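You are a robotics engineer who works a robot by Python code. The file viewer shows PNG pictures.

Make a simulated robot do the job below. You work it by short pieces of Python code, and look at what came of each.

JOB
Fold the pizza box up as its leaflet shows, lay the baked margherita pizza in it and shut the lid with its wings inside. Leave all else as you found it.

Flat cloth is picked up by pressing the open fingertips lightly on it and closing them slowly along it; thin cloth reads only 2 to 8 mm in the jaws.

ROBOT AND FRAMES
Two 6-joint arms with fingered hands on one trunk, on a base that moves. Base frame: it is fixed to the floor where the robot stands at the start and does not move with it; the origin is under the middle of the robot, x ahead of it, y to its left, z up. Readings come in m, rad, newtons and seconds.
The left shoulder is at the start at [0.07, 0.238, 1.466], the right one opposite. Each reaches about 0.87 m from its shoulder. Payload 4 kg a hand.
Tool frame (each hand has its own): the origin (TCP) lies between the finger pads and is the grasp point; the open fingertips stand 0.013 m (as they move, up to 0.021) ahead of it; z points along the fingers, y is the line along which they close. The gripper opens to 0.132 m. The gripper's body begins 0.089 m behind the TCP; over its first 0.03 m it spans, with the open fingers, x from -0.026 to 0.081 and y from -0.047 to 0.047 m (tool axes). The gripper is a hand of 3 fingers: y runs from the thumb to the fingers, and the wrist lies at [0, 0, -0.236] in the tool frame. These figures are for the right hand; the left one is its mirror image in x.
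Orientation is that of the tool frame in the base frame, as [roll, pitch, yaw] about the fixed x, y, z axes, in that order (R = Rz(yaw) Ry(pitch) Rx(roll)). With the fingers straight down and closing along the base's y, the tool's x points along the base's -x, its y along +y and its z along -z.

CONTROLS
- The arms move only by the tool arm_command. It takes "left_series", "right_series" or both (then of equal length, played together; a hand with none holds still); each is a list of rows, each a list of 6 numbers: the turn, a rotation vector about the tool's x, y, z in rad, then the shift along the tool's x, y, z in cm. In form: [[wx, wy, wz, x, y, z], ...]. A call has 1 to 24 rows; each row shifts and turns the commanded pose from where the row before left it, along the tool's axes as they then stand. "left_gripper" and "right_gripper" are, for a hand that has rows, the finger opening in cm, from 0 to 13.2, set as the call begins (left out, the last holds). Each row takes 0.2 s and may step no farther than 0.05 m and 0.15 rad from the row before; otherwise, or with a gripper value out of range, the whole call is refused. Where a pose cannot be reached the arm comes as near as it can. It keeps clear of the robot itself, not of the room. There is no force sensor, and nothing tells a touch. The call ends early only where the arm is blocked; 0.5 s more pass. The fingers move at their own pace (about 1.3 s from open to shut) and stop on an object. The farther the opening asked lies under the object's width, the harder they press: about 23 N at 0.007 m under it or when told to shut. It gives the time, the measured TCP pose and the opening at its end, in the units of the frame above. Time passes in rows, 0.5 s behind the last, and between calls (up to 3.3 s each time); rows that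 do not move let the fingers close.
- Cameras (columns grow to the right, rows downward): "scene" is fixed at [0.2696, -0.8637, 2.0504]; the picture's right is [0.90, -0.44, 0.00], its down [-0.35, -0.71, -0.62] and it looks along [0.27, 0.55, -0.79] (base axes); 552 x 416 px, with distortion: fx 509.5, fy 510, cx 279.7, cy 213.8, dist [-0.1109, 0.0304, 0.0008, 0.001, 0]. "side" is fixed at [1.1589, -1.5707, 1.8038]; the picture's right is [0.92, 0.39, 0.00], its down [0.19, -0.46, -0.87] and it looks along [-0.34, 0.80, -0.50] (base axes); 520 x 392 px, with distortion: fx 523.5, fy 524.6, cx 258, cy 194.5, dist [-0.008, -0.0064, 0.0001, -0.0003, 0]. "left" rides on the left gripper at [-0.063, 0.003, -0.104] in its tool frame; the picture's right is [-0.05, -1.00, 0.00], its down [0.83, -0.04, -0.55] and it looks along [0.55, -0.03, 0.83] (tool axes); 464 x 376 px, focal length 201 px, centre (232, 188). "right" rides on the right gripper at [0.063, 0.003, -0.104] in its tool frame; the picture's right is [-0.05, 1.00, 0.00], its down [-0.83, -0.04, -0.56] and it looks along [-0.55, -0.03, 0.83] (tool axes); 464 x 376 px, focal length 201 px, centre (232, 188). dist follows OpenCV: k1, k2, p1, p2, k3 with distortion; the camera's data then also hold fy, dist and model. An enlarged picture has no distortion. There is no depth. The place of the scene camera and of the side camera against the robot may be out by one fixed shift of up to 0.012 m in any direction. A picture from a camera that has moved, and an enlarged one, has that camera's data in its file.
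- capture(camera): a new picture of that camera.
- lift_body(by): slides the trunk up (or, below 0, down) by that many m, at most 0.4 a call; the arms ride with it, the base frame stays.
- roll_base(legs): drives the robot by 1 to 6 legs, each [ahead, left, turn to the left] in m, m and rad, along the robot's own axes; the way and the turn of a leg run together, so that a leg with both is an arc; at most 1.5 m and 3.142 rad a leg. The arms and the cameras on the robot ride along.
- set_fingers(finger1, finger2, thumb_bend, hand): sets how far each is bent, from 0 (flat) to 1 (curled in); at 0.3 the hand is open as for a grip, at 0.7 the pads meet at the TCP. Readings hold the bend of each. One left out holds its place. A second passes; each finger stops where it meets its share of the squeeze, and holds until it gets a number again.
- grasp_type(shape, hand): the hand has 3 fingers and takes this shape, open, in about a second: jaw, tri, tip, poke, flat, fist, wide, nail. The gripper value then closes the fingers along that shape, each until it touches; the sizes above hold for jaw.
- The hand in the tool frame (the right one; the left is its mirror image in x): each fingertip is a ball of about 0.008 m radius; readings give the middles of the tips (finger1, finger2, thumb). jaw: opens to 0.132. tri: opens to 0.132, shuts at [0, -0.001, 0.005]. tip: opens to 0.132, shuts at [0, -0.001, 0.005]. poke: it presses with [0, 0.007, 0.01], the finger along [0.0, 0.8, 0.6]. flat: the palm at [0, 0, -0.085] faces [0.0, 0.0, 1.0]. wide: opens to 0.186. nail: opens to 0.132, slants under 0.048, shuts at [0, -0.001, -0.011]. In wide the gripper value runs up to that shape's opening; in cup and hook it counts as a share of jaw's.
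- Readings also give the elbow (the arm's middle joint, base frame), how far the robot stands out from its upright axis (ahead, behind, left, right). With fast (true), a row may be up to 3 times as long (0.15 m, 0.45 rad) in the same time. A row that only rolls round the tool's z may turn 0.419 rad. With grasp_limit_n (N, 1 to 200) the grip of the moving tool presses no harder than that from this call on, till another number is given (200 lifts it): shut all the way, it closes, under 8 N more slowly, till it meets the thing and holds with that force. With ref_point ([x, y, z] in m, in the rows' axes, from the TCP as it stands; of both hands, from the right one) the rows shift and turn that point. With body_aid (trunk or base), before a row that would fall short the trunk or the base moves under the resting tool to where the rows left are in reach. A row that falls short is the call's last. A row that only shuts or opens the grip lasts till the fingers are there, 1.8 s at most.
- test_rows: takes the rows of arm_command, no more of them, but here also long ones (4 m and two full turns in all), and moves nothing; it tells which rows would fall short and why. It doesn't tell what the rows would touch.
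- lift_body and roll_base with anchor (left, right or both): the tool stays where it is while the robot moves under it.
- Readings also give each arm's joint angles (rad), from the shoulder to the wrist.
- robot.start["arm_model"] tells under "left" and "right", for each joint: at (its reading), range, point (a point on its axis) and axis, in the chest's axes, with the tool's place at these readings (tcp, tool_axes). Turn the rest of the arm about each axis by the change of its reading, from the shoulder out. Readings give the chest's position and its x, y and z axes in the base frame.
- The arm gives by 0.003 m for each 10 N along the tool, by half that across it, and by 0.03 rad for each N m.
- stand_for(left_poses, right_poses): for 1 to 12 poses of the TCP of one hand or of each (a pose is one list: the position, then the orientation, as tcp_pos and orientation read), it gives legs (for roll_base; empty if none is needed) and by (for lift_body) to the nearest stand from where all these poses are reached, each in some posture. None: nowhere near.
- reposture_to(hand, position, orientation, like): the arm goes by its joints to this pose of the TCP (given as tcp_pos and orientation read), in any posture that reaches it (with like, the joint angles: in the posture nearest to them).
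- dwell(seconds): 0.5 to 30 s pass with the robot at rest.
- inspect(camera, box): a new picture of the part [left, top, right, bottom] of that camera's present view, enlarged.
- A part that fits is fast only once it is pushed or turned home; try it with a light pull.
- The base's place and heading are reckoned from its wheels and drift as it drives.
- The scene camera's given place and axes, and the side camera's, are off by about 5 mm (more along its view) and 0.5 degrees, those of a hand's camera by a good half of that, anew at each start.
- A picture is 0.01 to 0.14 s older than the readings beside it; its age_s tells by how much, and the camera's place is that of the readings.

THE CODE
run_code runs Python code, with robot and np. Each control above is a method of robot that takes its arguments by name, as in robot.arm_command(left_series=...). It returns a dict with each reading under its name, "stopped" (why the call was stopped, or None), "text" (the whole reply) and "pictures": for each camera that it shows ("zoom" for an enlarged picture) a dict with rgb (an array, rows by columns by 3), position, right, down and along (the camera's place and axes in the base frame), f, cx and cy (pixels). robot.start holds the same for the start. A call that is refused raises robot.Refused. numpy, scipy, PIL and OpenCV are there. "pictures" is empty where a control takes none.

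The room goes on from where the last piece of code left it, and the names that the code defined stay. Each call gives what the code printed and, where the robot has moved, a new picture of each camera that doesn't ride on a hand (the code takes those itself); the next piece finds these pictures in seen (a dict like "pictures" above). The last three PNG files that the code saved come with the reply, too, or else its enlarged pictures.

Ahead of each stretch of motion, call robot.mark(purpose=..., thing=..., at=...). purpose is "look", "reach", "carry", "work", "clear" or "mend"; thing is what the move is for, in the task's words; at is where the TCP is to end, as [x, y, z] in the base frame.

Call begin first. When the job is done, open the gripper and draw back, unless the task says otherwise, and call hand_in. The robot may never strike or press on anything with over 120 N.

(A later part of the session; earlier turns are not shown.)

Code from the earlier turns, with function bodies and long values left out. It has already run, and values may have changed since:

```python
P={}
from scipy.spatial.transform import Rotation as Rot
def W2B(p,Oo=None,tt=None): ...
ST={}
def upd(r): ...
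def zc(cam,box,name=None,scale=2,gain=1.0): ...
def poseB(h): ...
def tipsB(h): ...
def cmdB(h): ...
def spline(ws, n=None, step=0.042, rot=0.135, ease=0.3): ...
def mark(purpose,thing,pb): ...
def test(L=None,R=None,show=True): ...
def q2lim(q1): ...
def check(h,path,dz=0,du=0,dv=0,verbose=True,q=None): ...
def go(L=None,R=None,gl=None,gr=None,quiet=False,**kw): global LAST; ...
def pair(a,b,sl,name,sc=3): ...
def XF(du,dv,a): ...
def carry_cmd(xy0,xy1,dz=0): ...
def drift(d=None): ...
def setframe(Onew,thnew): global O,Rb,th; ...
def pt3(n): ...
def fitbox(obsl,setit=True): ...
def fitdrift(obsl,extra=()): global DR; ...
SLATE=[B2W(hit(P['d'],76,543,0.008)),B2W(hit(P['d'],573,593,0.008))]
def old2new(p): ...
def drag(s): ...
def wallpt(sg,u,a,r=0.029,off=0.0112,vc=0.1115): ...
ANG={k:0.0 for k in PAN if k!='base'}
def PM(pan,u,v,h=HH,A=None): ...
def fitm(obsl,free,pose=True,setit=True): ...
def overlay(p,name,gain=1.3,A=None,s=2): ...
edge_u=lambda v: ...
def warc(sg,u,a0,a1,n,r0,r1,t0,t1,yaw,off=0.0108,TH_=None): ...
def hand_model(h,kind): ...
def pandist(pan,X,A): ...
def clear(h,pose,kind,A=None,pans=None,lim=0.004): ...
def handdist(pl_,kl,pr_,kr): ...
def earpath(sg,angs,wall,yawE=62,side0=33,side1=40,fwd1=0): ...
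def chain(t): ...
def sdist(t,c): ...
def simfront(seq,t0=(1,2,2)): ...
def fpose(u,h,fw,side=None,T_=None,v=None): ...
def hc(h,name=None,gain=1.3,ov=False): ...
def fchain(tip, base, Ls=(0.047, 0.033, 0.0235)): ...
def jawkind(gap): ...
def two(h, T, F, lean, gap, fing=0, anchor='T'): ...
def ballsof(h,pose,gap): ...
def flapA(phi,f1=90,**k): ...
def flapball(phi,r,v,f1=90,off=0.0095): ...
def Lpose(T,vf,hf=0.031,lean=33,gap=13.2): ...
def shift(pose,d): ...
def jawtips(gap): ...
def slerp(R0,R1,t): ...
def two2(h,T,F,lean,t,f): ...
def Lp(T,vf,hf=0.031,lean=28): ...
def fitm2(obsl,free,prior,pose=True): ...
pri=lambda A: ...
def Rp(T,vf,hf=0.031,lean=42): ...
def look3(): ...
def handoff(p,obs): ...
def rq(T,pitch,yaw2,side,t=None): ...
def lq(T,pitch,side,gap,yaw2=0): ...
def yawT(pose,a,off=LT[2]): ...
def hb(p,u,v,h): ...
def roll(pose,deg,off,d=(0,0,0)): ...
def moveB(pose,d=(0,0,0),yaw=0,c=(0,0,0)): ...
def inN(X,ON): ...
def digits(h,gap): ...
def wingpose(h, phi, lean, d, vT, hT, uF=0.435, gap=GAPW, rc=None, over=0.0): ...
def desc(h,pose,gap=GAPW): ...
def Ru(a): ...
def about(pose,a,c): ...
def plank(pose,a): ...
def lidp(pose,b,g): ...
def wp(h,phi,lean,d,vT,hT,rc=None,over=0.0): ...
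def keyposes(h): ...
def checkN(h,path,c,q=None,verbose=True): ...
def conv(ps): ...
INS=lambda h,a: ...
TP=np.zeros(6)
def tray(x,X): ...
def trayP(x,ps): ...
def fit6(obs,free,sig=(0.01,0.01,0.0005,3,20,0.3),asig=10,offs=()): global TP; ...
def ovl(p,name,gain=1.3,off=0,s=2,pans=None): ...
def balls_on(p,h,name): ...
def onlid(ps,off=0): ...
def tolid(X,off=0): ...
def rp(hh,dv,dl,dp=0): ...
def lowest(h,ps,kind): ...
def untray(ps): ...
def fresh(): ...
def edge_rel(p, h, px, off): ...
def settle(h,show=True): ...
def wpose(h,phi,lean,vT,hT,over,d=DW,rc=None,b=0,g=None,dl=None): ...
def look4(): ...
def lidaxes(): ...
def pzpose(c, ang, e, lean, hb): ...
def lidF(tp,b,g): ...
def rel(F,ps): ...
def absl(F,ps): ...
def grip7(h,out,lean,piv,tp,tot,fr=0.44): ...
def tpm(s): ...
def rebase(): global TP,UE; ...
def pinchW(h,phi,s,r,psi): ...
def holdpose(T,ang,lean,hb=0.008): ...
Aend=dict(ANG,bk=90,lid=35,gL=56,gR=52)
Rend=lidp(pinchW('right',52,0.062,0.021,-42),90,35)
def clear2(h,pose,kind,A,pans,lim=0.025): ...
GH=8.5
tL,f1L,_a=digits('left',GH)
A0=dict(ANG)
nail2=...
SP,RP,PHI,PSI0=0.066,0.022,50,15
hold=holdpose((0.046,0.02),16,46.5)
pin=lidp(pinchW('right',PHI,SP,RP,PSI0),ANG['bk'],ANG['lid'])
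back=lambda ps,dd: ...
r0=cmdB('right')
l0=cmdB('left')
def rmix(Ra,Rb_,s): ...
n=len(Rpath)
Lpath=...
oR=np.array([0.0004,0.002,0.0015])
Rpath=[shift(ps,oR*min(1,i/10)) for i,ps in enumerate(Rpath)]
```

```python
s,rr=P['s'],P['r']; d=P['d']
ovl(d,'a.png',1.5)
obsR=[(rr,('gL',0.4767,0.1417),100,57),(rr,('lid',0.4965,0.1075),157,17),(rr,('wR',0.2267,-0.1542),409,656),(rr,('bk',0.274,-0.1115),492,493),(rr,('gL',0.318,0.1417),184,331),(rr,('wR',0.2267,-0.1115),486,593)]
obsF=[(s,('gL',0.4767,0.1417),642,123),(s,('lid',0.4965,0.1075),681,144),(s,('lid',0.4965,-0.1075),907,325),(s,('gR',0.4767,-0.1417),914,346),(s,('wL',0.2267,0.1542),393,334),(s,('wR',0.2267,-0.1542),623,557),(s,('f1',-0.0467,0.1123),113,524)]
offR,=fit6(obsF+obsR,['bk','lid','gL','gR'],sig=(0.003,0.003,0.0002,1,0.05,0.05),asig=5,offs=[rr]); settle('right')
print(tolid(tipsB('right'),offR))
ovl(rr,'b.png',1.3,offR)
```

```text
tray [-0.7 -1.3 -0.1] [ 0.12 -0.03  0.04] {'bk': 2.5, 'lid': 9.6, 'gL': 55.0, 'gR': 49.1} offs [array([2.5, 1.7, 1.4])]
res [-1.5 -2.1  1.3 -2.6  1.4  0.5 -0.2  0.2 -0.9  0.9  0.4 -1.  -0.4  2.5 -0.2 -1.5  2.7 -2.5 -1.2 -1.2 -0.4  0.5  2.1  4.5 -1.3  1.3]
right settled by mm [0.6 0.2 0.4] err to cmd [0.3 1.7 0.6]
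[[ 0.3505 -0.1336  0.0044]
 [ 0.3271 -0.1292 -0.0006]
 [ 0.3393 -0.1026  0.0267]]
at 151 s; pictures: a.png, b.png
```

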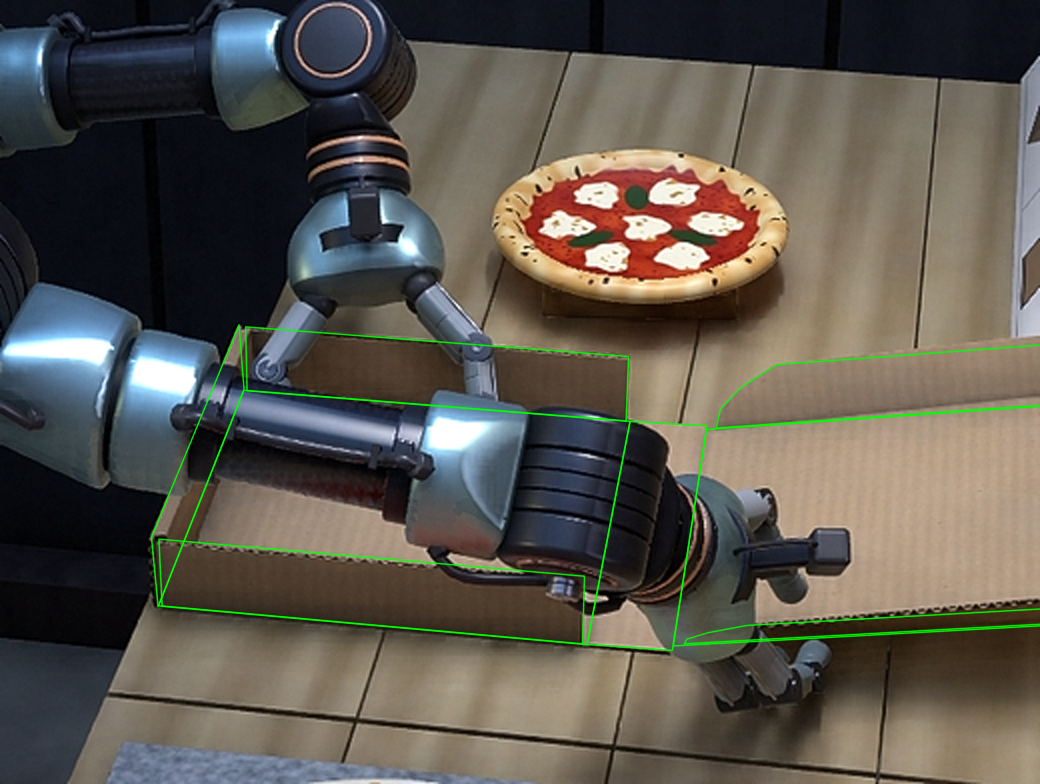

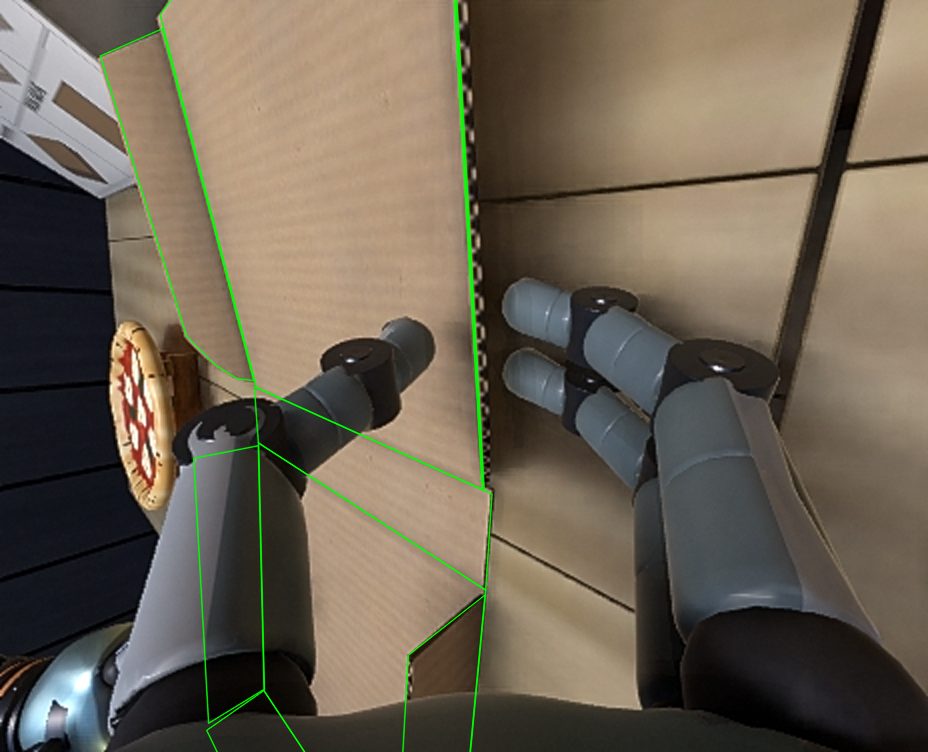

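```python
SP,RP=0.065,0.019; b0,g0=float(ANG['bk']),float(ANG['lid'])
def swing(x,psi=None,gam=None):
    psi=PSI0-2+(-42-PSI0+2)*x**1.5 if psi is None else psi
    return trayP(TP,lidp(pinchW('right',PHI,SP,RP,psi),b0+(90-b0)*x,g0+(35-g0)*x if gam is None else gam))
c=cmdB('right'); m=swing(0); dS=c[0]-m[0]; print('offset',np.round(dS*1000,1),np.degrees(Rot.from_matrix(c[1]@m[1].T).as_rotvec()))
dS=offR-(poseB('right')[0]-c[0])*0.7; print(np.round(dS*1000,1))
xs=[0.03,0.09,0.165,0.245,0.325,0.405,0.485,0.56,0.62]
Rpath=[c]+[shift(swing(x),dS+(c[0]-m[0]-dS)*max(0,1-x/0.2)) for x in xs]
o=check('right',Rpath); t=test(None,Rpath)
pp=Rpath; print([round(float(Rot.from_matrix(a[1].T@b[1]).magnitude()),2) for a,b in zip(pp[:-1],pp[1:])])
if 'every row is in reach' in t:
    mark('work','pizza box lid',Rpath[-1][0]); r=go(R=Rpath,gr=0,grasp_limit_n=18)
    P['d']=zc('side',[190,130,360,275],'a.png',2,1.5); P['s']=zc('scene',[200,150,420,340],'b.png',2,1.2); P['l']=hc('left',None,1.3); P['r']=hc('right','c.png',1.3)
    ANG.update(bk=b0+(90-b0)*xs[-1],lid=g0+(35-g0)*xs[-1]); ovl(P['d'],'a.png',1.5); ovl(P['s'],'b.png',1.2); ovl(P['r'],'c.png',1.3,offR)
```

```text
offset [2.4 1.  1.2] [ 0.205   0.411  -1.3845]
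[2.3 0.5 1. ]
right 10 err 0.0000 margin 0.41 chest 0.194 elbow 0.60 q [ 0.15  0.02  0.    1.58  0.98 -0.88  0.64]
every row is in reach
[0.07, 0.1, 0.12, 0.12, 0.12, 0.11, 0.11, 0.1, 0.08]
left tcp [0.0968 0.0329 0.0162] err mm [ 2.1 -1.   5.9] rot [-0.01   0.009 -0.002] gap 0.0844 q [0.038, -0.044, 0.0, 1.7, 0.74, -1.489, 0.201]
   tips [[0.1489, 0.0315, 0.0253], [0.1468, 0.0477, 0.0086], [0.0466, 0.0191, 0.0098]] tool [[-0.0118, 0.0514, 0.0051], [0.0116, 0.0512, 0.0047], [-0.0007, -0.0522, 0.0041]]
right tcp [ 0.2477 -0.1231  0.1051] err mm [ 0.8 -1.   0.1] rot [ 0.005 -0.005 -0.004] gap 0.0 q [0.147, 0.023, 0.0, 1.59, 0.979, -0.876, 0.641]
   tips [[0.2591, -0.123, 0.1142], [0.2514, -0.1268, 0.0918], [0.2456, -0.1153, 0.1032]] tool [[0.0121, 0.0063, 0.005], [-0.0119, 0.0063, 0.0047], [-0.0013, -0.0072, 0.004]]
chest [-0.3803 -0.0251  0.4742] t 154.0
at 154 s; pictures: scene, side, a.png, b.png, c.png
```

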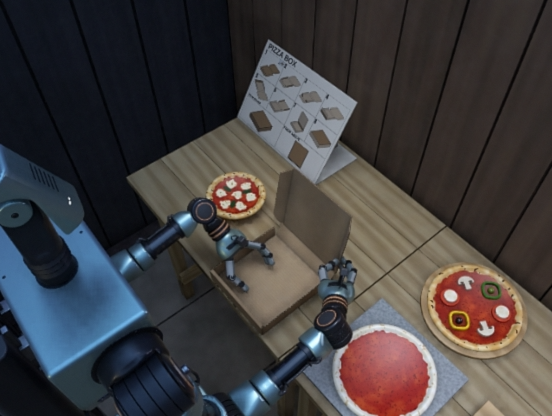

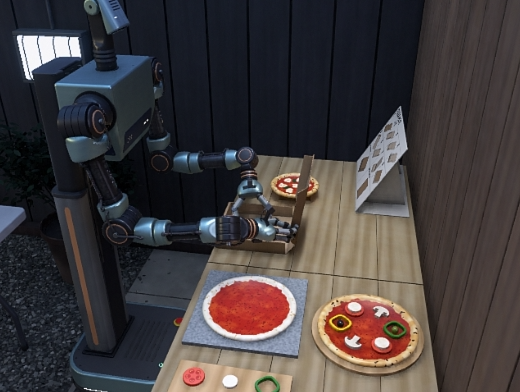

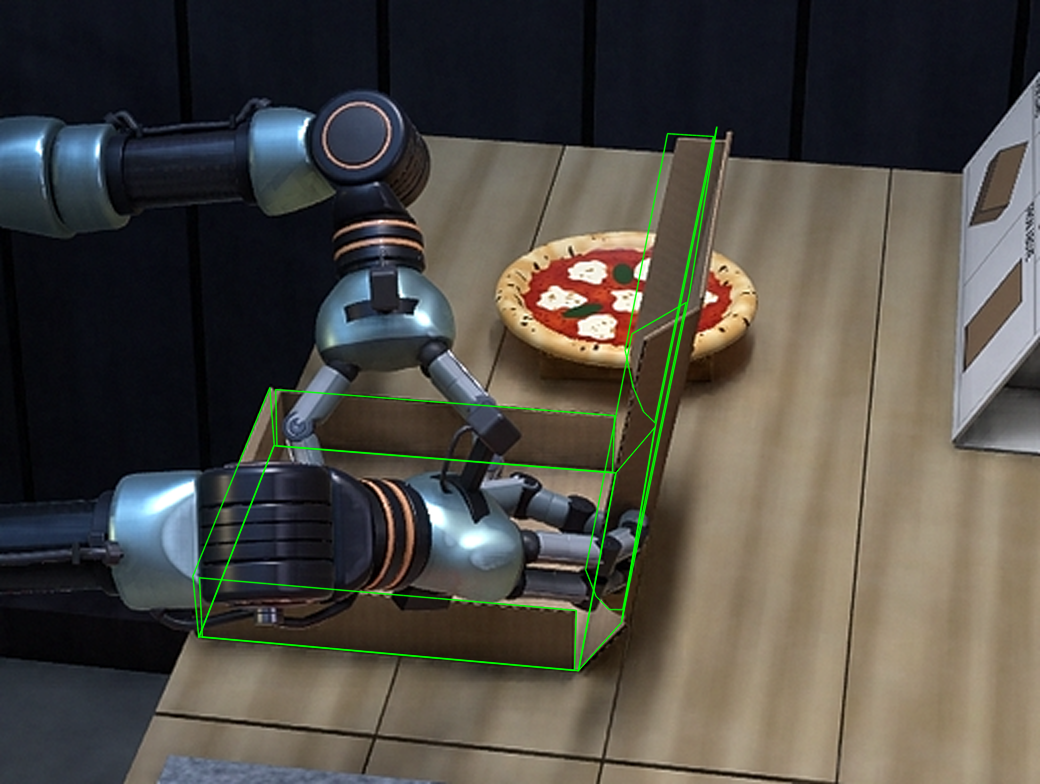

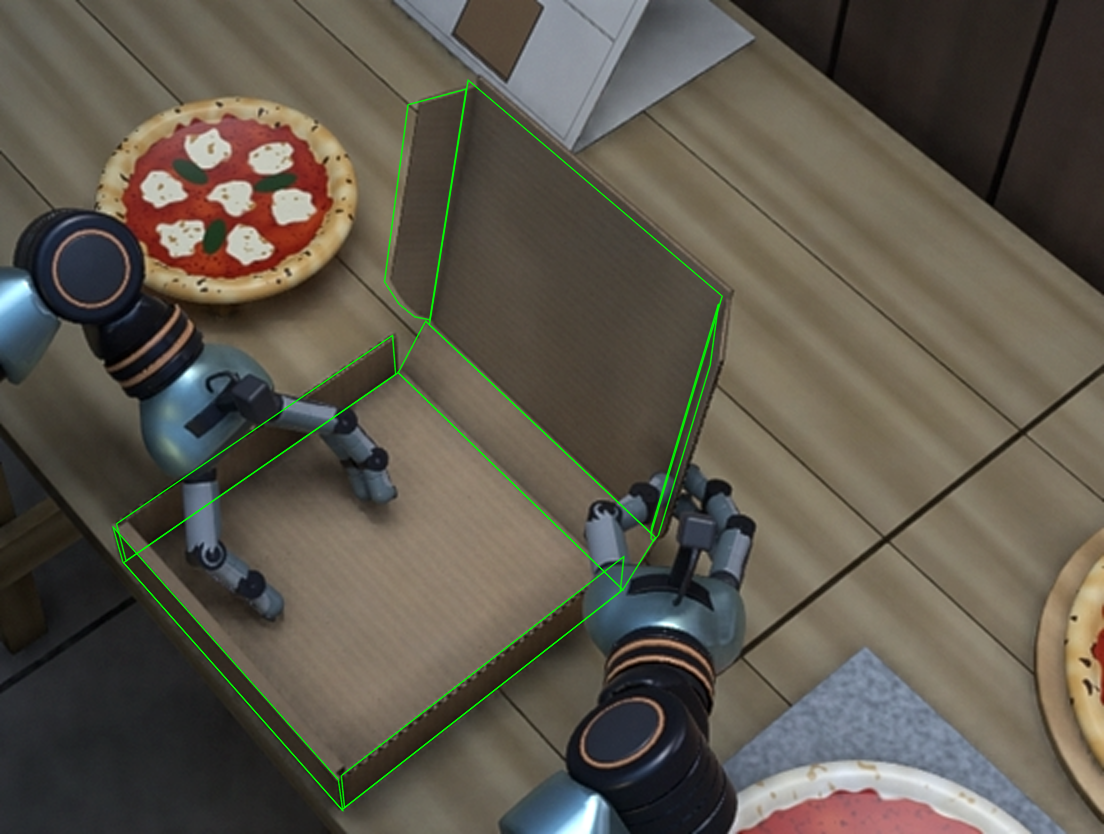

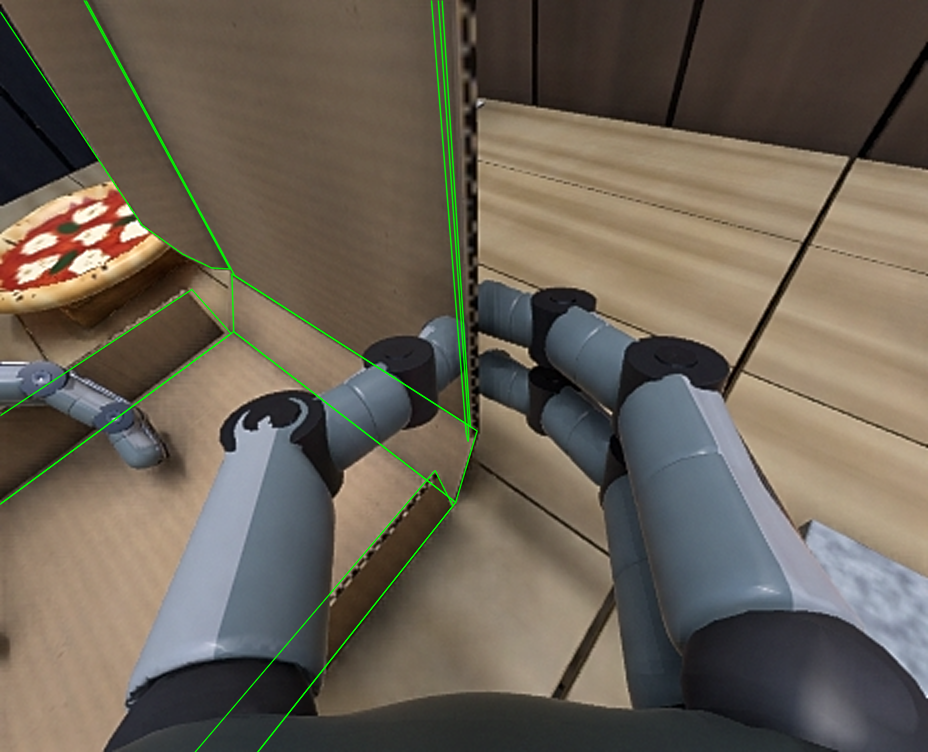

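```python
xs2=[0.68,0.76,0.84,0.92,0.98,1.0]
Rpath=[shift(swing(x),dS) for x in xs2]
o=check('right',Rpath); t=test(None,Rpath)
if 'every row is in reach' in t:
    mark('work','pizza box back wall',Rpath[-1][0]); r=go(R=Rpath)
    P['d']=zc('side',[190,130,360,275],'a.png',2,1.5); P['s']=zc('scene',[200,150,420,340],'b.png',2,1.2); P['l']=hc('left',None,1.3); P['r']=hc('right','c.png',1.3)
    ANG.update(bk=90,lid=33); ovl(P['d'],'a.png',1.5); ovl(P['s'],'b.png',1.2); ovl(P['r'],'c.png',1.3,offR)
```

```text
right 6 err 0.0000 margin 0.30 chest 0.073 elbow 1.63 q [-0.17 -0.1   0.    1.8   0.99 -0.6   0.06]
every row is in reach
left tcp [0.0964 0.0333 0.0164] err mm [ 1.8 -0.7  6.1] rot [-0.011  0.009  0.   ] gap 0.0856 q [0.04, -0.044, 0.0, 1.696, 0.74, -1.487, 0.202]
   tips [[0.1486, 0.032, 0.0255], [0.1464, 0.0482, 0.0088], [0.0463, 0.0194, 0.01]] tool [[-0.0118, 0.0514, 0.0051], [0.0116, 0.0512, 0.0047], [-0.0007, -0.0522, 0.0041]]
right tcp [ 0.1796 -0.1224  0.0951] err mm [ 1.7 -0.8  4.7] rot [ 0.009 -0.011  0.004] gap 0.0 q [-0.176, -0.093, 0.0, 1.803, 1.012, -0.6, 0.038]
   tips [[0.1869, -0.1197, 0.1074], [0.1871, -0.1299, 0.0857], [0.1792, -0.1155, 0.0905]] tool [[0.0121, 0.0063, 0.005], [-0.0119, 0.0063, 0.0047], [-0.0013, -0.0072, 0.004]]
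chest [-0.3817 -0.0242  0.4746] t 155.7
at 156 s; pictures: scene, side, a.png, b.png, c.png
```

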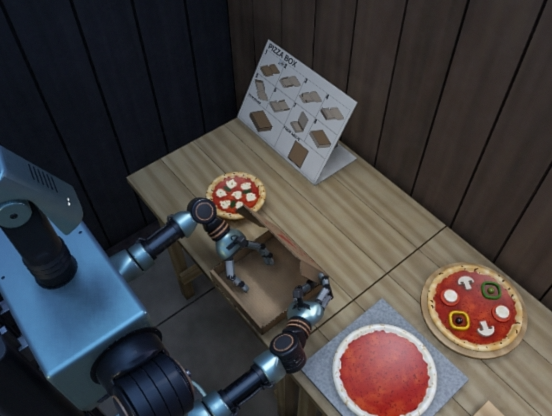

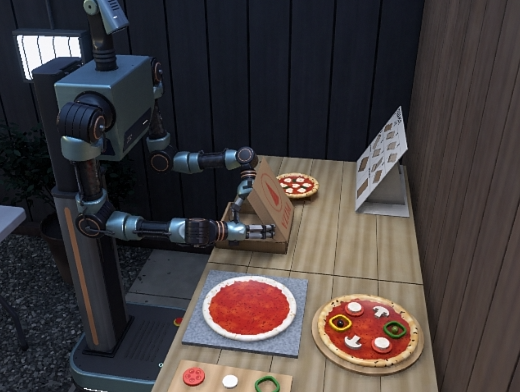

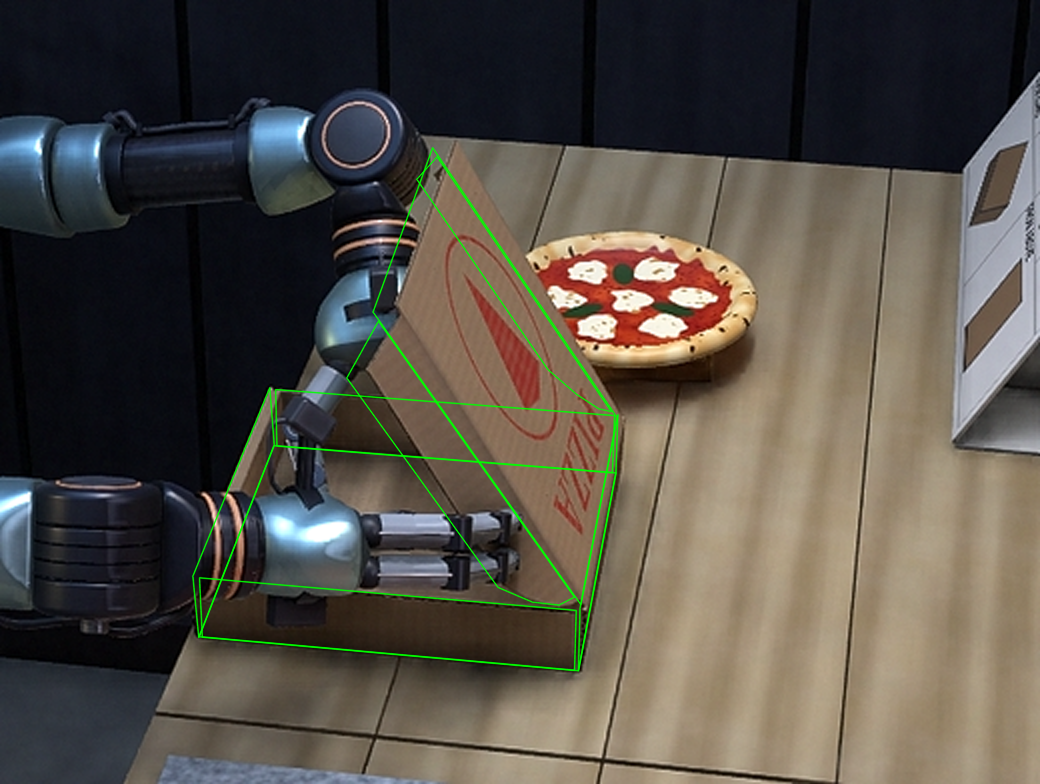

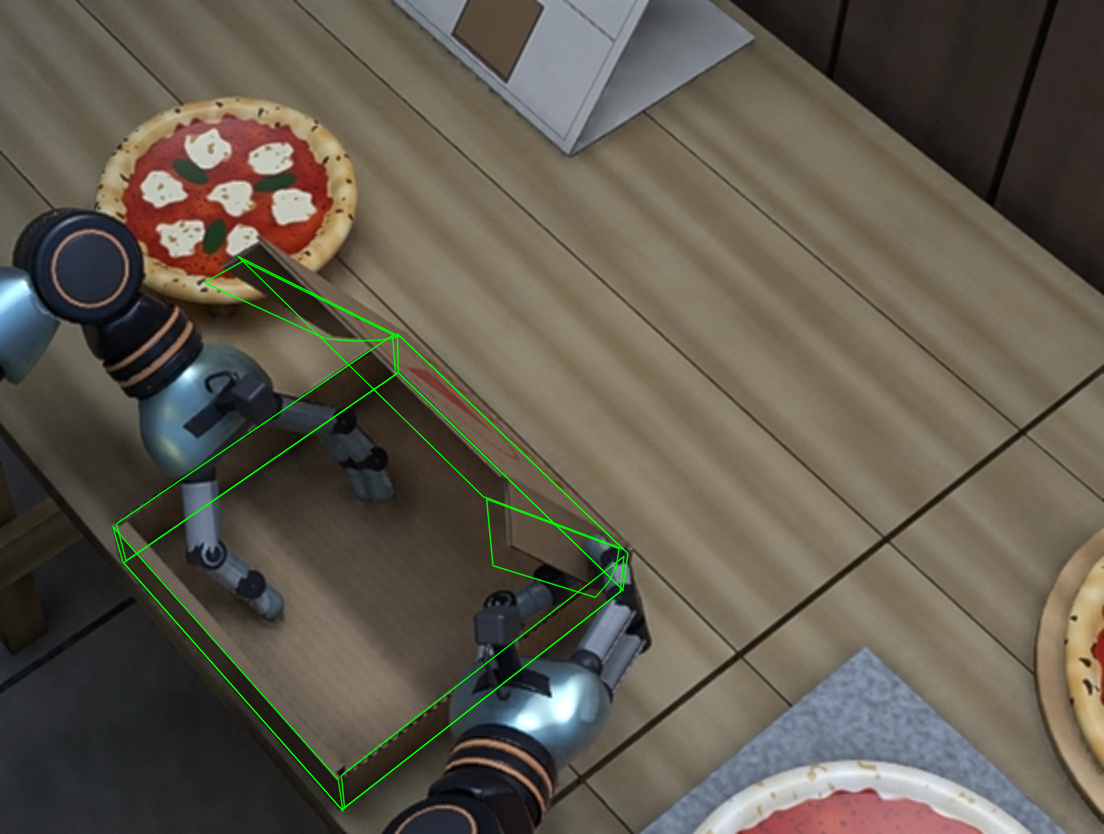

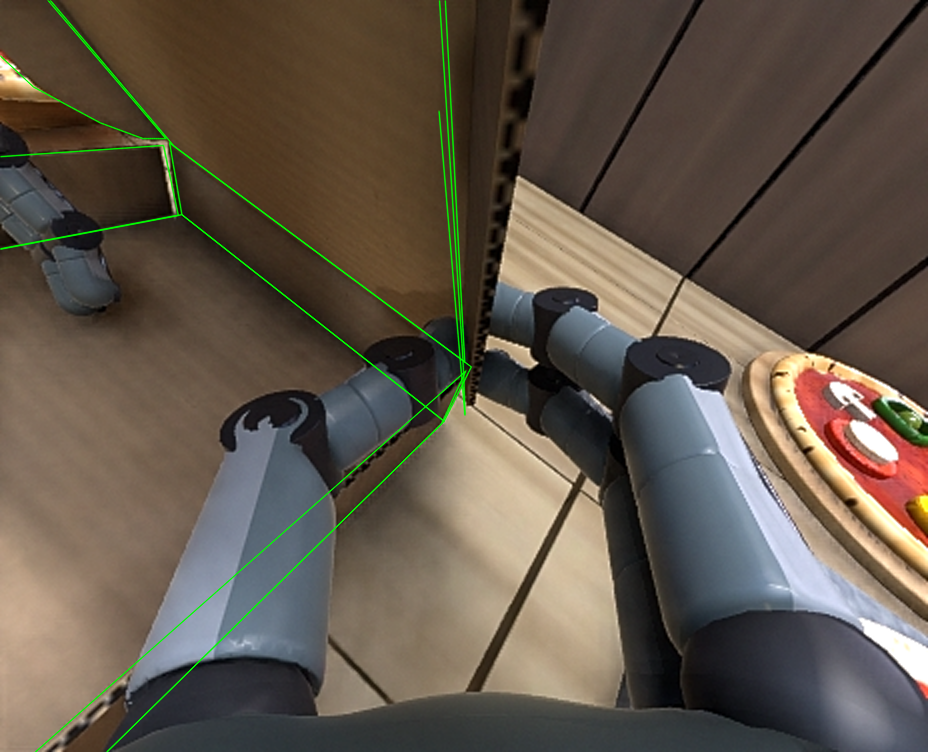

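```python
PZ=W2B(np.array([0.578,0.095,0.838])); Arest=dict(ANG,bk=44,lid=19)
for ang,lean in((-32,6),(-32,9),(-25,7)):
    ps=pzpose((0.117,0),ang,0.025,lean,0.009); print(ang,lean,desc('left',ps,18.2)); print('   ',clear2('left',ps,jawkind(18.2),Arest,['wL','wR','f3','bk','lid','gL','gR'],0.04))
    for dv in(-0.06,-0.08,-0.10): check('left',[shift(ps,(0,0,0.065)),ps],dv=dv)
for ang in(-32,-15,0): check('left',[pzpose(PZ,ang,0.04,6,0.08),pzpose(PZ,ang,0.025,6,0.033)])
print(jawkind(18.5))
```

```text
-32 6 f1 [ 0.208 -0.041  0.009] f2 [ 0.22  -0.021  0.006] th [0.046 0.074 0.008] y [ 0.848 -0.53  -0.   ] z [-0.055 -0.089 -0.995] wrist [0.143 0.041 0.231]
    {'wL': ('th.tip', 27.2), 'f3': ('th.tip', 30.8), 'bk': ('f2.tip', 1.6), 'lid': ('f2.2', 36.8)}
left 2 err 0.0000 margin 0.02 chest -0.122 elbow 1.37 q [ 0.38 -0.28  0.    1.37 -0.17 -1.81 -0.48]
left 2 err 0.0002 margin 0.00 chest -0.071 elbow 1.39 q [ 0.38 -0.23  0.    1.39 -0.13 -1.82 -0.49]
left 2 err 0.0035 margin 0.00 chest -0.023 elbow 1.41 q [ 0.37 -0.18  0.    1.41 -0.08 -1.84 -0.5 ]
-32 9 f1 [ 0.208 -0.041  0.009] f2 [ 0.22  -0.021  0.005] th [0.046 0.074 0.008] y [ 0.848 -0.53  -0.   ] z [-0.083 -0.133 -0.988] wrist [0.149 0.051 0.229]
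    {'wL': ('th.tip', 27.3), 'f3': ('th.tip', 30.8), 'bk': ('f2.tip', 1.3), 'lid': ('f2.2', 36.3)}
left 2 err 0.0009 margin 0.00 chest -0.086 elbow 1.35 q [ 0.4  -0.25  0.    1.35 -0.09 -1.83 -0.47]
left 2 err 0.0046 margin 0.00 chest -0.040 elbow 1.37 q [ 0.39 -0.2   0.    1.37 -0.05 -1.84 -0.48]
left 2 err 0.0075 margin 0.00 chest 0.011 elbow 1.38 q [ 0.39 -0.16  0.    1.38 -0.01 -1.85 -0.49]
-25 7 f1 [ 0.212 -0.03   0.009] f2 [ 0.222 -0.009  0.006] th [0.037 0.065 0.008] y [ 0.906 -0.423 -0.   ] z [-0.052 -0.11  -0.993] wrist [0.139 0.047 0.23 ]
    {'wL': ('th.tip', 36.5), 'f3': ('th.tip', 22.3), 'bk': ('f2.tip', 0.1), 'lid': ('f2.2', 35.5)}
left 2 err 0.0000 margin 0.01 chest -0.113 elbow 1.39 q [ 0.37 -0.27  0.    1.39 -0.14 -1.81 -0.36]
left 2 err 0.0010 margin 0.00 chest -0.063 elbow 1.41 q [ 0.36 -0.22  0.    1.41 -0.09 -1.83 -0.37]
left 2 err 0.0042 margin 0.00 chest -0.012 elbow 1.43 q [ 0.36 -0.17  0.    1.43 -0.05 -1.84 -0.38]
left 2 err 0.0000 margin 0.23 chest 0.492 elbow 0.81 q [ 0.78  0.2   0.    0.81  0.22 -1.67 -0.69]
left 2 err 0.0000 margin 0.21 chest 0.496 elbow 0.91 q [ 0.72  0.22  0.    0.91  0.26 -1.69 -0.38]
left 2 err 0.0000 margin 0.19 chest 0.493 elbow 1.00 q [ 0.67  0.23  0.    1.    0.29 -1.7  -0.11]
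([(np.float64(-0.03), np.float64(-0.088)), (np.float64(-0.06424732363720205), np.float64(-0.055811169271178206)), (np.float64(-0.08634302553154063), np.float64(-0.03130035619212017)), (np.float64(-0.10120335820895524), np.float64(-0.013074509803921573))], [(np.float64(0.036), np.float64(-0.092)), (np.float64(0.07087805751813342), np.float64(-0.06049569705957967)), (np.float64(0.08973255265223837), np.float64(-0.03341234399467995)), (np.float64(0.10040335820895524), np.float64(-0.012474509803921573))])
at 156 s; pictures: none, as the robot has not moved
```

```python
Rpath=[shift(swing(x,psi=-42,gam=g),dS) for x,g in[(0.95,33.5),(0.88,31),(0.80,28.5),(0.72,26),(0.64,23.5),(0.565,21.3),(0.505,19.5),(0.485,19)]]
o=check('right',Rpath); t=test(None,Rpath); pp=[cmdB('right')]+Rpath; print([round(float(Rot.from_matrix(a[1].T@b[1]).magnitude()),3) for a,b in zip(pp[:-1],pp[1:])])
def pzgrip(h,c,hb,out=0.0,lean=35):
    sg=1 if h=='left' else -1; t_=np.array([0,-0.075,0.004]); f_=np.array([sg*0.012,0.074,0.005]); half=np.linalg.norm(f_-t_)/2; lat=np.sqrt(0.1005**2-half**2)+out
    T=np.array([c[0]-half,c[1]+sg*lat,hb]); return two2(h,T,T+[0.1,0,0],lean,t_,f_)
for h in('left','right'):
    print(desc(h,pzgrip(h,PZ,0.034),13.2)); check(h,[pzgrip(h,PZ,0.07,0.012),pzgrip(h,PZ,0.034),pzgrip(h,PZ,0.065)],dv=0.225)
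    check(h,[pzgrip(h,(0.125,0.02),0.10,0.012)]); check(h,[pzgrip(h,(0.117,0.0),hb) for hb in(0.065,0.008)],dv=0.05)
    print(clear2(h,pzgrip(h,(0.117,0),0.008,0.004),jawkind(13.2),Arest,['wL','wR','f3','bk','lid','gL','gR'],0.04),clear2(h,pzgrip(h,PZ,0.034,0.012),jawkind(13.2),Arest,['wL','bk','lid','gL'],0.05))
print(handdist(pzgrip('left',PZ,0.034),jawkind(13.2),pzgrip('right',PZ,0.034),jawkind(13.2)))
```

```text
right 8 err 0.0000 margin 0.30 chest 0.071 elbow 1.13 q [ 0.7  -0.06  0.    1.13  0.45 -1.57  1.08]
every row is in reach
[0.103, 0.151, 0.166, 0.166, 0.166, 0.153, 0.123, 0.039]
f1 [0.289 0.332 0.048] f2 [0.291 0.352 0.034] th [0.142 0.352 0.034] y [ 0.997 -0.062  0.052] z [ 0.007 -0.574 -0.819] wrist [0.215 0.485 0.234]
left 3 err 0.0000 margin 0.25 chest 0.340 elbow 1.03 q [ 0.64  0.09  0.    1.12  0.7  -1.74 -0.  ]
left 1 err 0.0000 margin 0.07 chest 0.230 elbow 1.67 q [ 0.36  0.06  0.    1.67  0.72 -1.93  0.2 ]
left 2 err 0.0000 margin 0.15 chest -0.021 elbow 1.48 q [ 0.27 -0.17  0.    1.48  0.45 -1.71  0.04]
{'wL': ('f2.1', 2.5), 'f3': ('th.tip', 27.4), 'bk': ('f2.tip', 28.4)} {}
f1 [0.289 0.237 0.048] f2 [0.291 0.217 0.034] th [0.142 0.217 0.034] y [0.997 0.062 0.052] z [ 0.007  0.574 -0.819] wrist [0.215 0.084 0.234]
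right 3 err 0.0000 margin 0.16 chest 0.021 elbow 0.94 q [ 0.67 -0.24  0.    1.03  0.42 -1.61  0.1 ]
right 1 err 0.0000 margin 0.08 chest -0.037 elbow 1.64 q [ 0.37 -0.21  0.    1.64  0.44 -1.93  0.17]
right 2 err 0.0000 margin 0.14 chest 0.137 elbow 1.50 q [ 0.27 -0.03  0.    1.5   0.59 -1.73  0.04]
{'wR': ('f2.1', 0.1), 'f3': ('th.tip', 27.4), 'bk': ('f2.tip', 28.4)} {'lid': ('f2.0', 48.1), 'gL': ('palm', 14.1)}
(0.078, 'f1.tip', 'f1.tip')
at 156 s; pictures: scene, side
```

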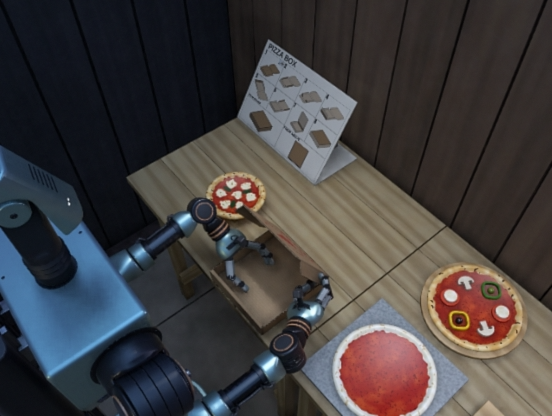

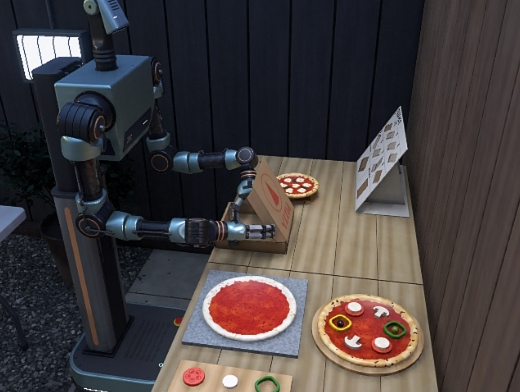

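```python
xs3=[0.96,0.905,0.84,0.775,0.71,0.645,0.58,0.52,0.485]
Rpath=[shift(swing(x,psi=-42,gam=19+16*(x-0.485)/0.515),dS) for x in xs3]
pp=[cmdB('right')]+Rpath; print([round(float(Rot.from_matrix(a[1].T@b[1]).magnitude()),3) for a,b in zip(pp[:-1],pp[1:])])
mark('work','pizza box lid',Rpath[-1][0]); r=go(R=Rpath)
P['d']=zc('side',[190,130,360,275],'a.png',2,1.5); P['s']=zc('scene',[200,150,420,340],'b.png',2,1.2); P['r']=hc('right','c.png',1.3)
ANG.update(bk=45,lid=19); ovl(P['d'],'a.png',1.5); ovl(P['s'],'b.png',1.2); ovl(P['r'],'c.png',1.3,offR)
```

```text
[0.083, 0.114, 0.134, 0.134, 0.134, 0.134, 0.134, 0.124, 0.072]
left tcp [0.0964 0.0334 0.0164] err mm [ 1.7 -0.5  6.1] rot [-0.01   0.005  0.006] gap 0.0853 q [0.033, -0.044, 0.0, 1.705, 0.738, -1.485, 0.202]
   tips [[0.1485, 0.0324, 0.0258], [0.1459, 0.0475, 0.0087], [0.0464, 0.0193, 0.0098]] tool [[-0.0118, 0.0514, 0.0051], [0.0111, 0.0506, 0.0056], [-0.0007, -0.0522, 0.0041]]
right tcp [ 0.2792 -0.1208  0.1022] err mm [1.9 0.6 2.4] rot [ 0.003 -0.01  -0.001] gap 0.0 q [0.679, -0.061, 0.0, 1.173, 0.443, -1.58, 1.089]
   tips [[0.2934, -0.118, 0.1017], [0.2746, -0.1284, 0.0911], [0.2749, -0.1139, 0.1003]] tool [[0.0121, 0.0063, 0.005], [-0.0119, 0.0063, 0.0047], [-0.0013, -0.0072, 0.004]]
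chest [-0.3801 -0.0248  0.4752] t 158.1
at 158 s; pictures: scene, side, a.png, b.png, c.png
```

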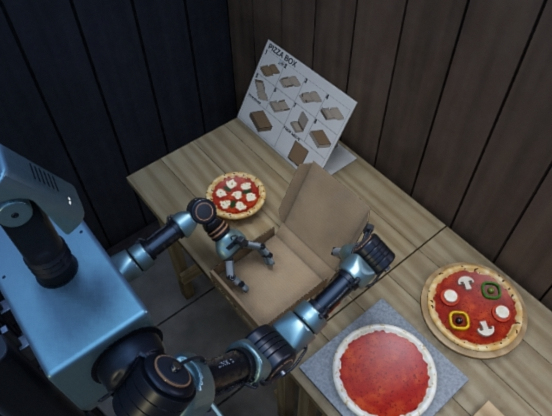

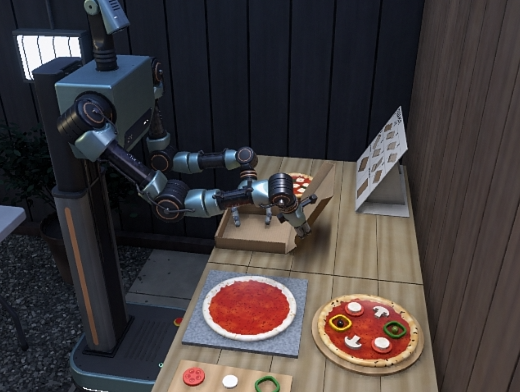

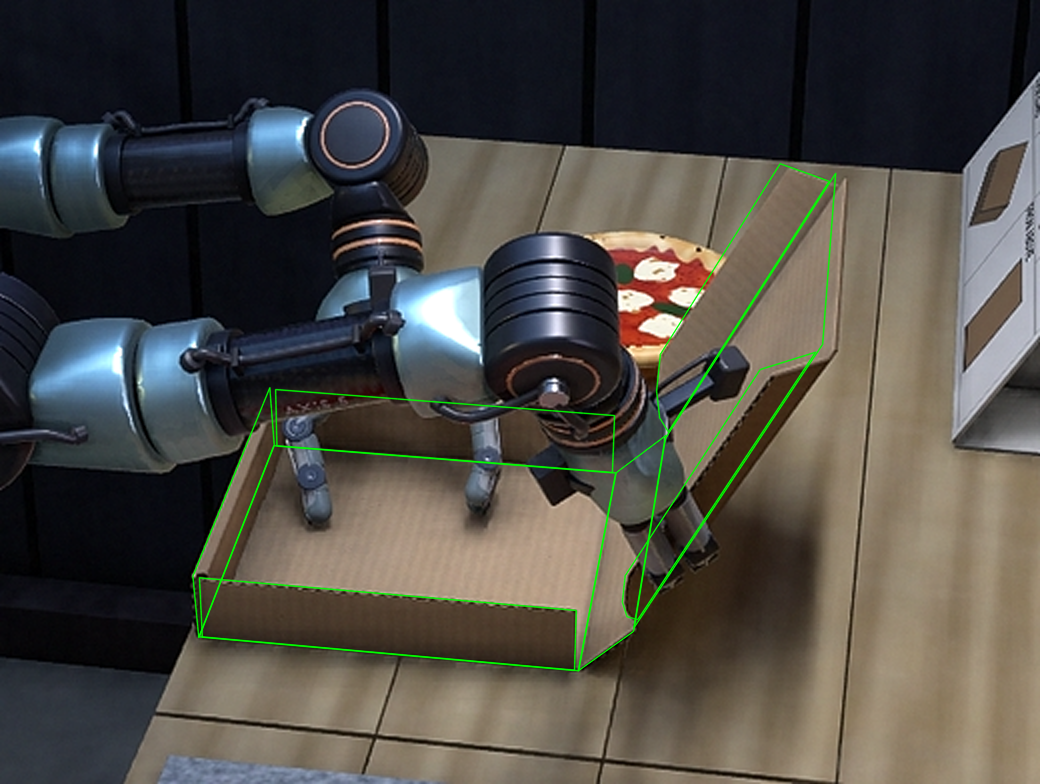

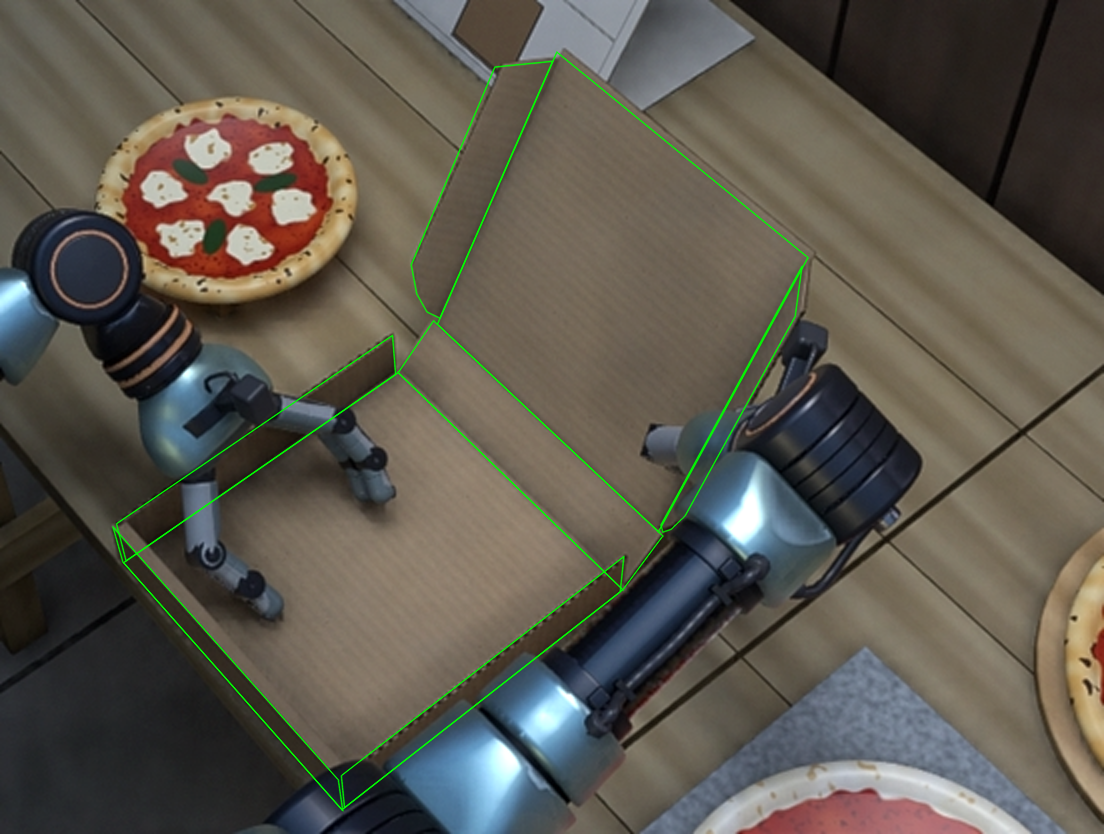

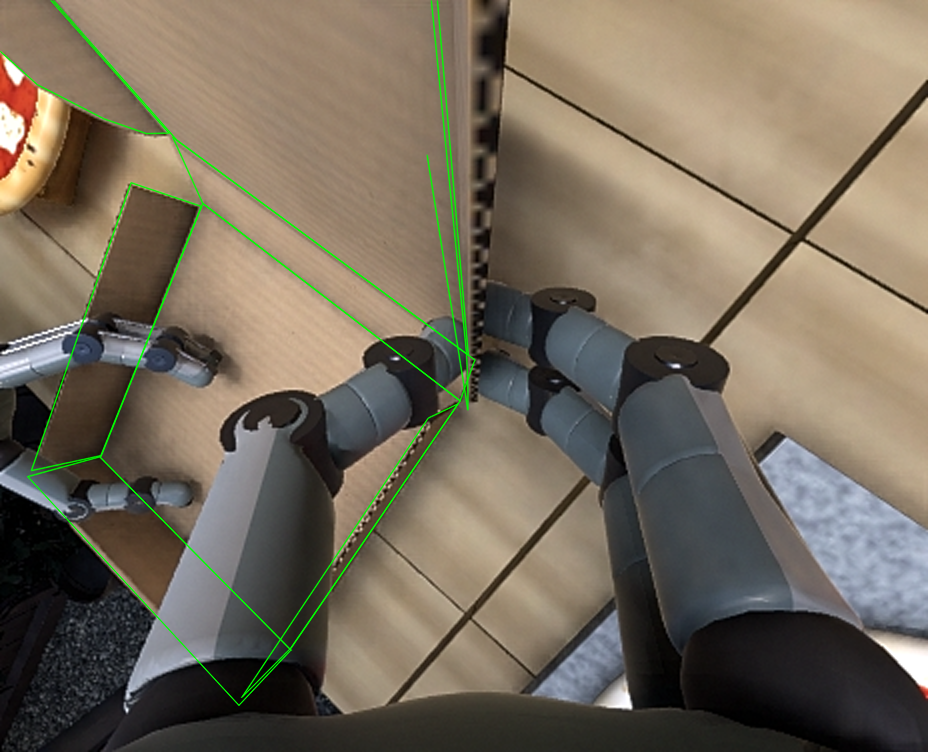

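```python
ANG.update(bk=44,lid=18); Arest=dict(ANG)
def pzgrip(h,c,hb,out=0.0,lean=30,tf=None,pitch=0):
    sg=1 if h=='left' else -1; t_,f_=(np.array([0,-0.0778,0.003]),np.array([sg*0.012,0.0772,0.0035])) if tf is None else tf
    half=np.linalg.norm(f_-t_)/2; lat=np.sqrt(RPZ**2-half**2)+out
    T=np.array([c[0]-half,c[1]+sg*lat,hb]); return two2(h,T,T+[0.1,0,0],lean,t_,f_)
RPZ=0.1005
HV={h:pzgrip(h,(0.125,-0.024),0.095,0.016,32) for h in('left','right')}
r0=cmdB('right'); l0=cmdB('left')
b1=back(r0,0.03)
Rpath=[r0,r0,back(r0,0.008),shift(b1,(-0.004,0,0))]+spline([shift(b1,(-0.004,0,0)),(np.array([0.195,-0.14,0.135]),rmix(r0[1],HV['right'][1],0.4)),HV['right']])
n=len(Rpath)
Lpath=[l0,shift(l0,(0.002,0,0.012)),shift(l0,(0.010,0.004,0.035))]; Lpath+=spline([Lpath[-1],(l0[0]+[0.02,0.012,0.065],rmix(l0[1],HV['left'][1],0.4)),HV['left']],n=n-3)
for h,pa in(('left',Lpath),('right',Rpath)):
    o=check(h,pa); print([round(float(q[1]-q2lim(q[0])),2) for q in o])
for i,(a,b_) in enumerate(zip(Lpath,Rpath)):
    g=min(13.2,2.2*i+0.5); gl_=min(13.2,8.5+2.2*i)
    print(i,clear2('left',a,jawkind(gl_),Arest,['wL','f1','f3','gL'],0.012),clear2('right',b_,jawkind(g),Arest,['wR','bk','lid','gR'],0.02),handdist(a,jawkind(gl_),b_,jawkind(g))[0])
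t=test(Lpath,Rpath)
for h in HV: print(h,[clear2(h,shift(HV[h],(0,dv,0)),jawkind(17),Arest,['wL','bk','lid','gL'],0.04) for dv in(0.0,0.08,0.16,0.22,0.255)])
```

```text
left 12 err 0.0000 margin 0.05 chest 0.060 elbow 1.67 q [ 0.36 -0.11  0.    1.67  0.49 -1.96  0.17]
[0.12, 0.12, 0.13, 0.13, 0.13, 0.12, 0.11, 0.1, 0.09, 0.08, 0.07, 0.06]
right 12 err 0.0000 margin 0.05 chest 0.061 elbow 1.13 q [ 0.36 -0.11  0.    1.66  0.49 -1.96  0.17]
[0.21, 0.21, 0.22, 0.23, 0.23, 0.23, 0.22, 0.21, 0.19, 0.15, 0.1, 0.06]
0 {'wL': ('blk', 8.2)} {'lid': ('f1.tip', 5.0), 'gR': ('f1.tip', -0.2)} 0.183
1 {} {'lid': ('f1.tip', 13.1), 'gR': ('cam', 9.2)} 0.165
2 {} {'gR': ('cam', 15.3)} 0.15
3 {} {} 0.15
4 {} {} 0.138
5 {} {} 0.134
6 {} {} 0.141
7 {} {} 0.154
8 {} {} 0.15
9 {} {} 0.144
10 {} {} 0.121
11 {} {} 0.101
every row is in reach
left [{}, {'gL': ('f2.tip', 36.3)}, {}, {}, {}]
right [{}, {}, {}, {'gL': ('f2.tip', 36.7)}, {'gL': ('f2.tip', 38.6)}]
at 158 s; pictures: scene, side
```

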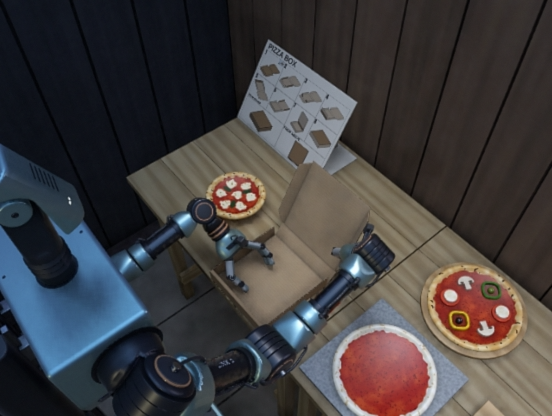

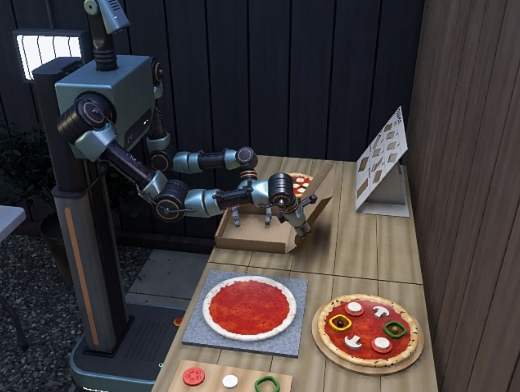

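```python
mark('clear','pizza box lid',Rpath[-1][0])
r=go(L=Lpath,R=Rpath,gl=13.2,gr=13.2,grasp_limit_n=200)
P['d']=zc('side',[190,130,360,275],'a.png',2,1.5); P['s']=zc('scene',[180,150,400,340],'b.png',2,1.2); P['r']=hc('right','c.png',1.3); P['l']=hc('left',None,1.3)
ovl(P['d'],'a.png',1.5); ovl(P['s'],'b.png',1.2); ovl(P['r'],'c.png',1.3); print(ST['left_bend'],ST['right_bend'])
```

```text
left tcp [0.1252 0.0511 0.1003] err mm [ 0.3 -1.2 -0.6] rot [ 0.004 -0.002  0.004] gap 0.1315 q [0.347, -0.115, 0.0, 1.7, 0.487, -1.967, 0.176]
   tips [[0.1981, 0.0331, 0.1058], [0.1995, 0.0545, 0.093], [0.0512, 0.0526, 0.0936]] tool [[-0.0127, 0.0741, 0.0054], [0.0123, 0.0736, 0.005], [-0.0007, -0.0742, 0.0044]]
right tcp [ 0.1249 -0.0995  0.0997] err mm [ 0.   0.8 -1.2] rot [ 0.001  0.003 -0.003] gap 0.1309 q [0.354, -0.122, 0.0, 1.681, 0.483, -1.963, 0.169]
   tips [[0.1975, -0.0822, 0.1036], [0.2004, -0.103, 0.0923], [0.0494, -0.1013, 0.0927]] tool [[0.0114, 0.0737, 0.0061], [-0.0124, 0.0748, 0.0047], [0.0004, -0.0757, 0.0048]]
chest [-0.3787 -0.024   0.4741] t 162.9
[0.3, 0.3, 0.3] [0.3, 0.3, 0.31]
at 163 s; pictures: scene, side, a.png, b.png, c.png
```

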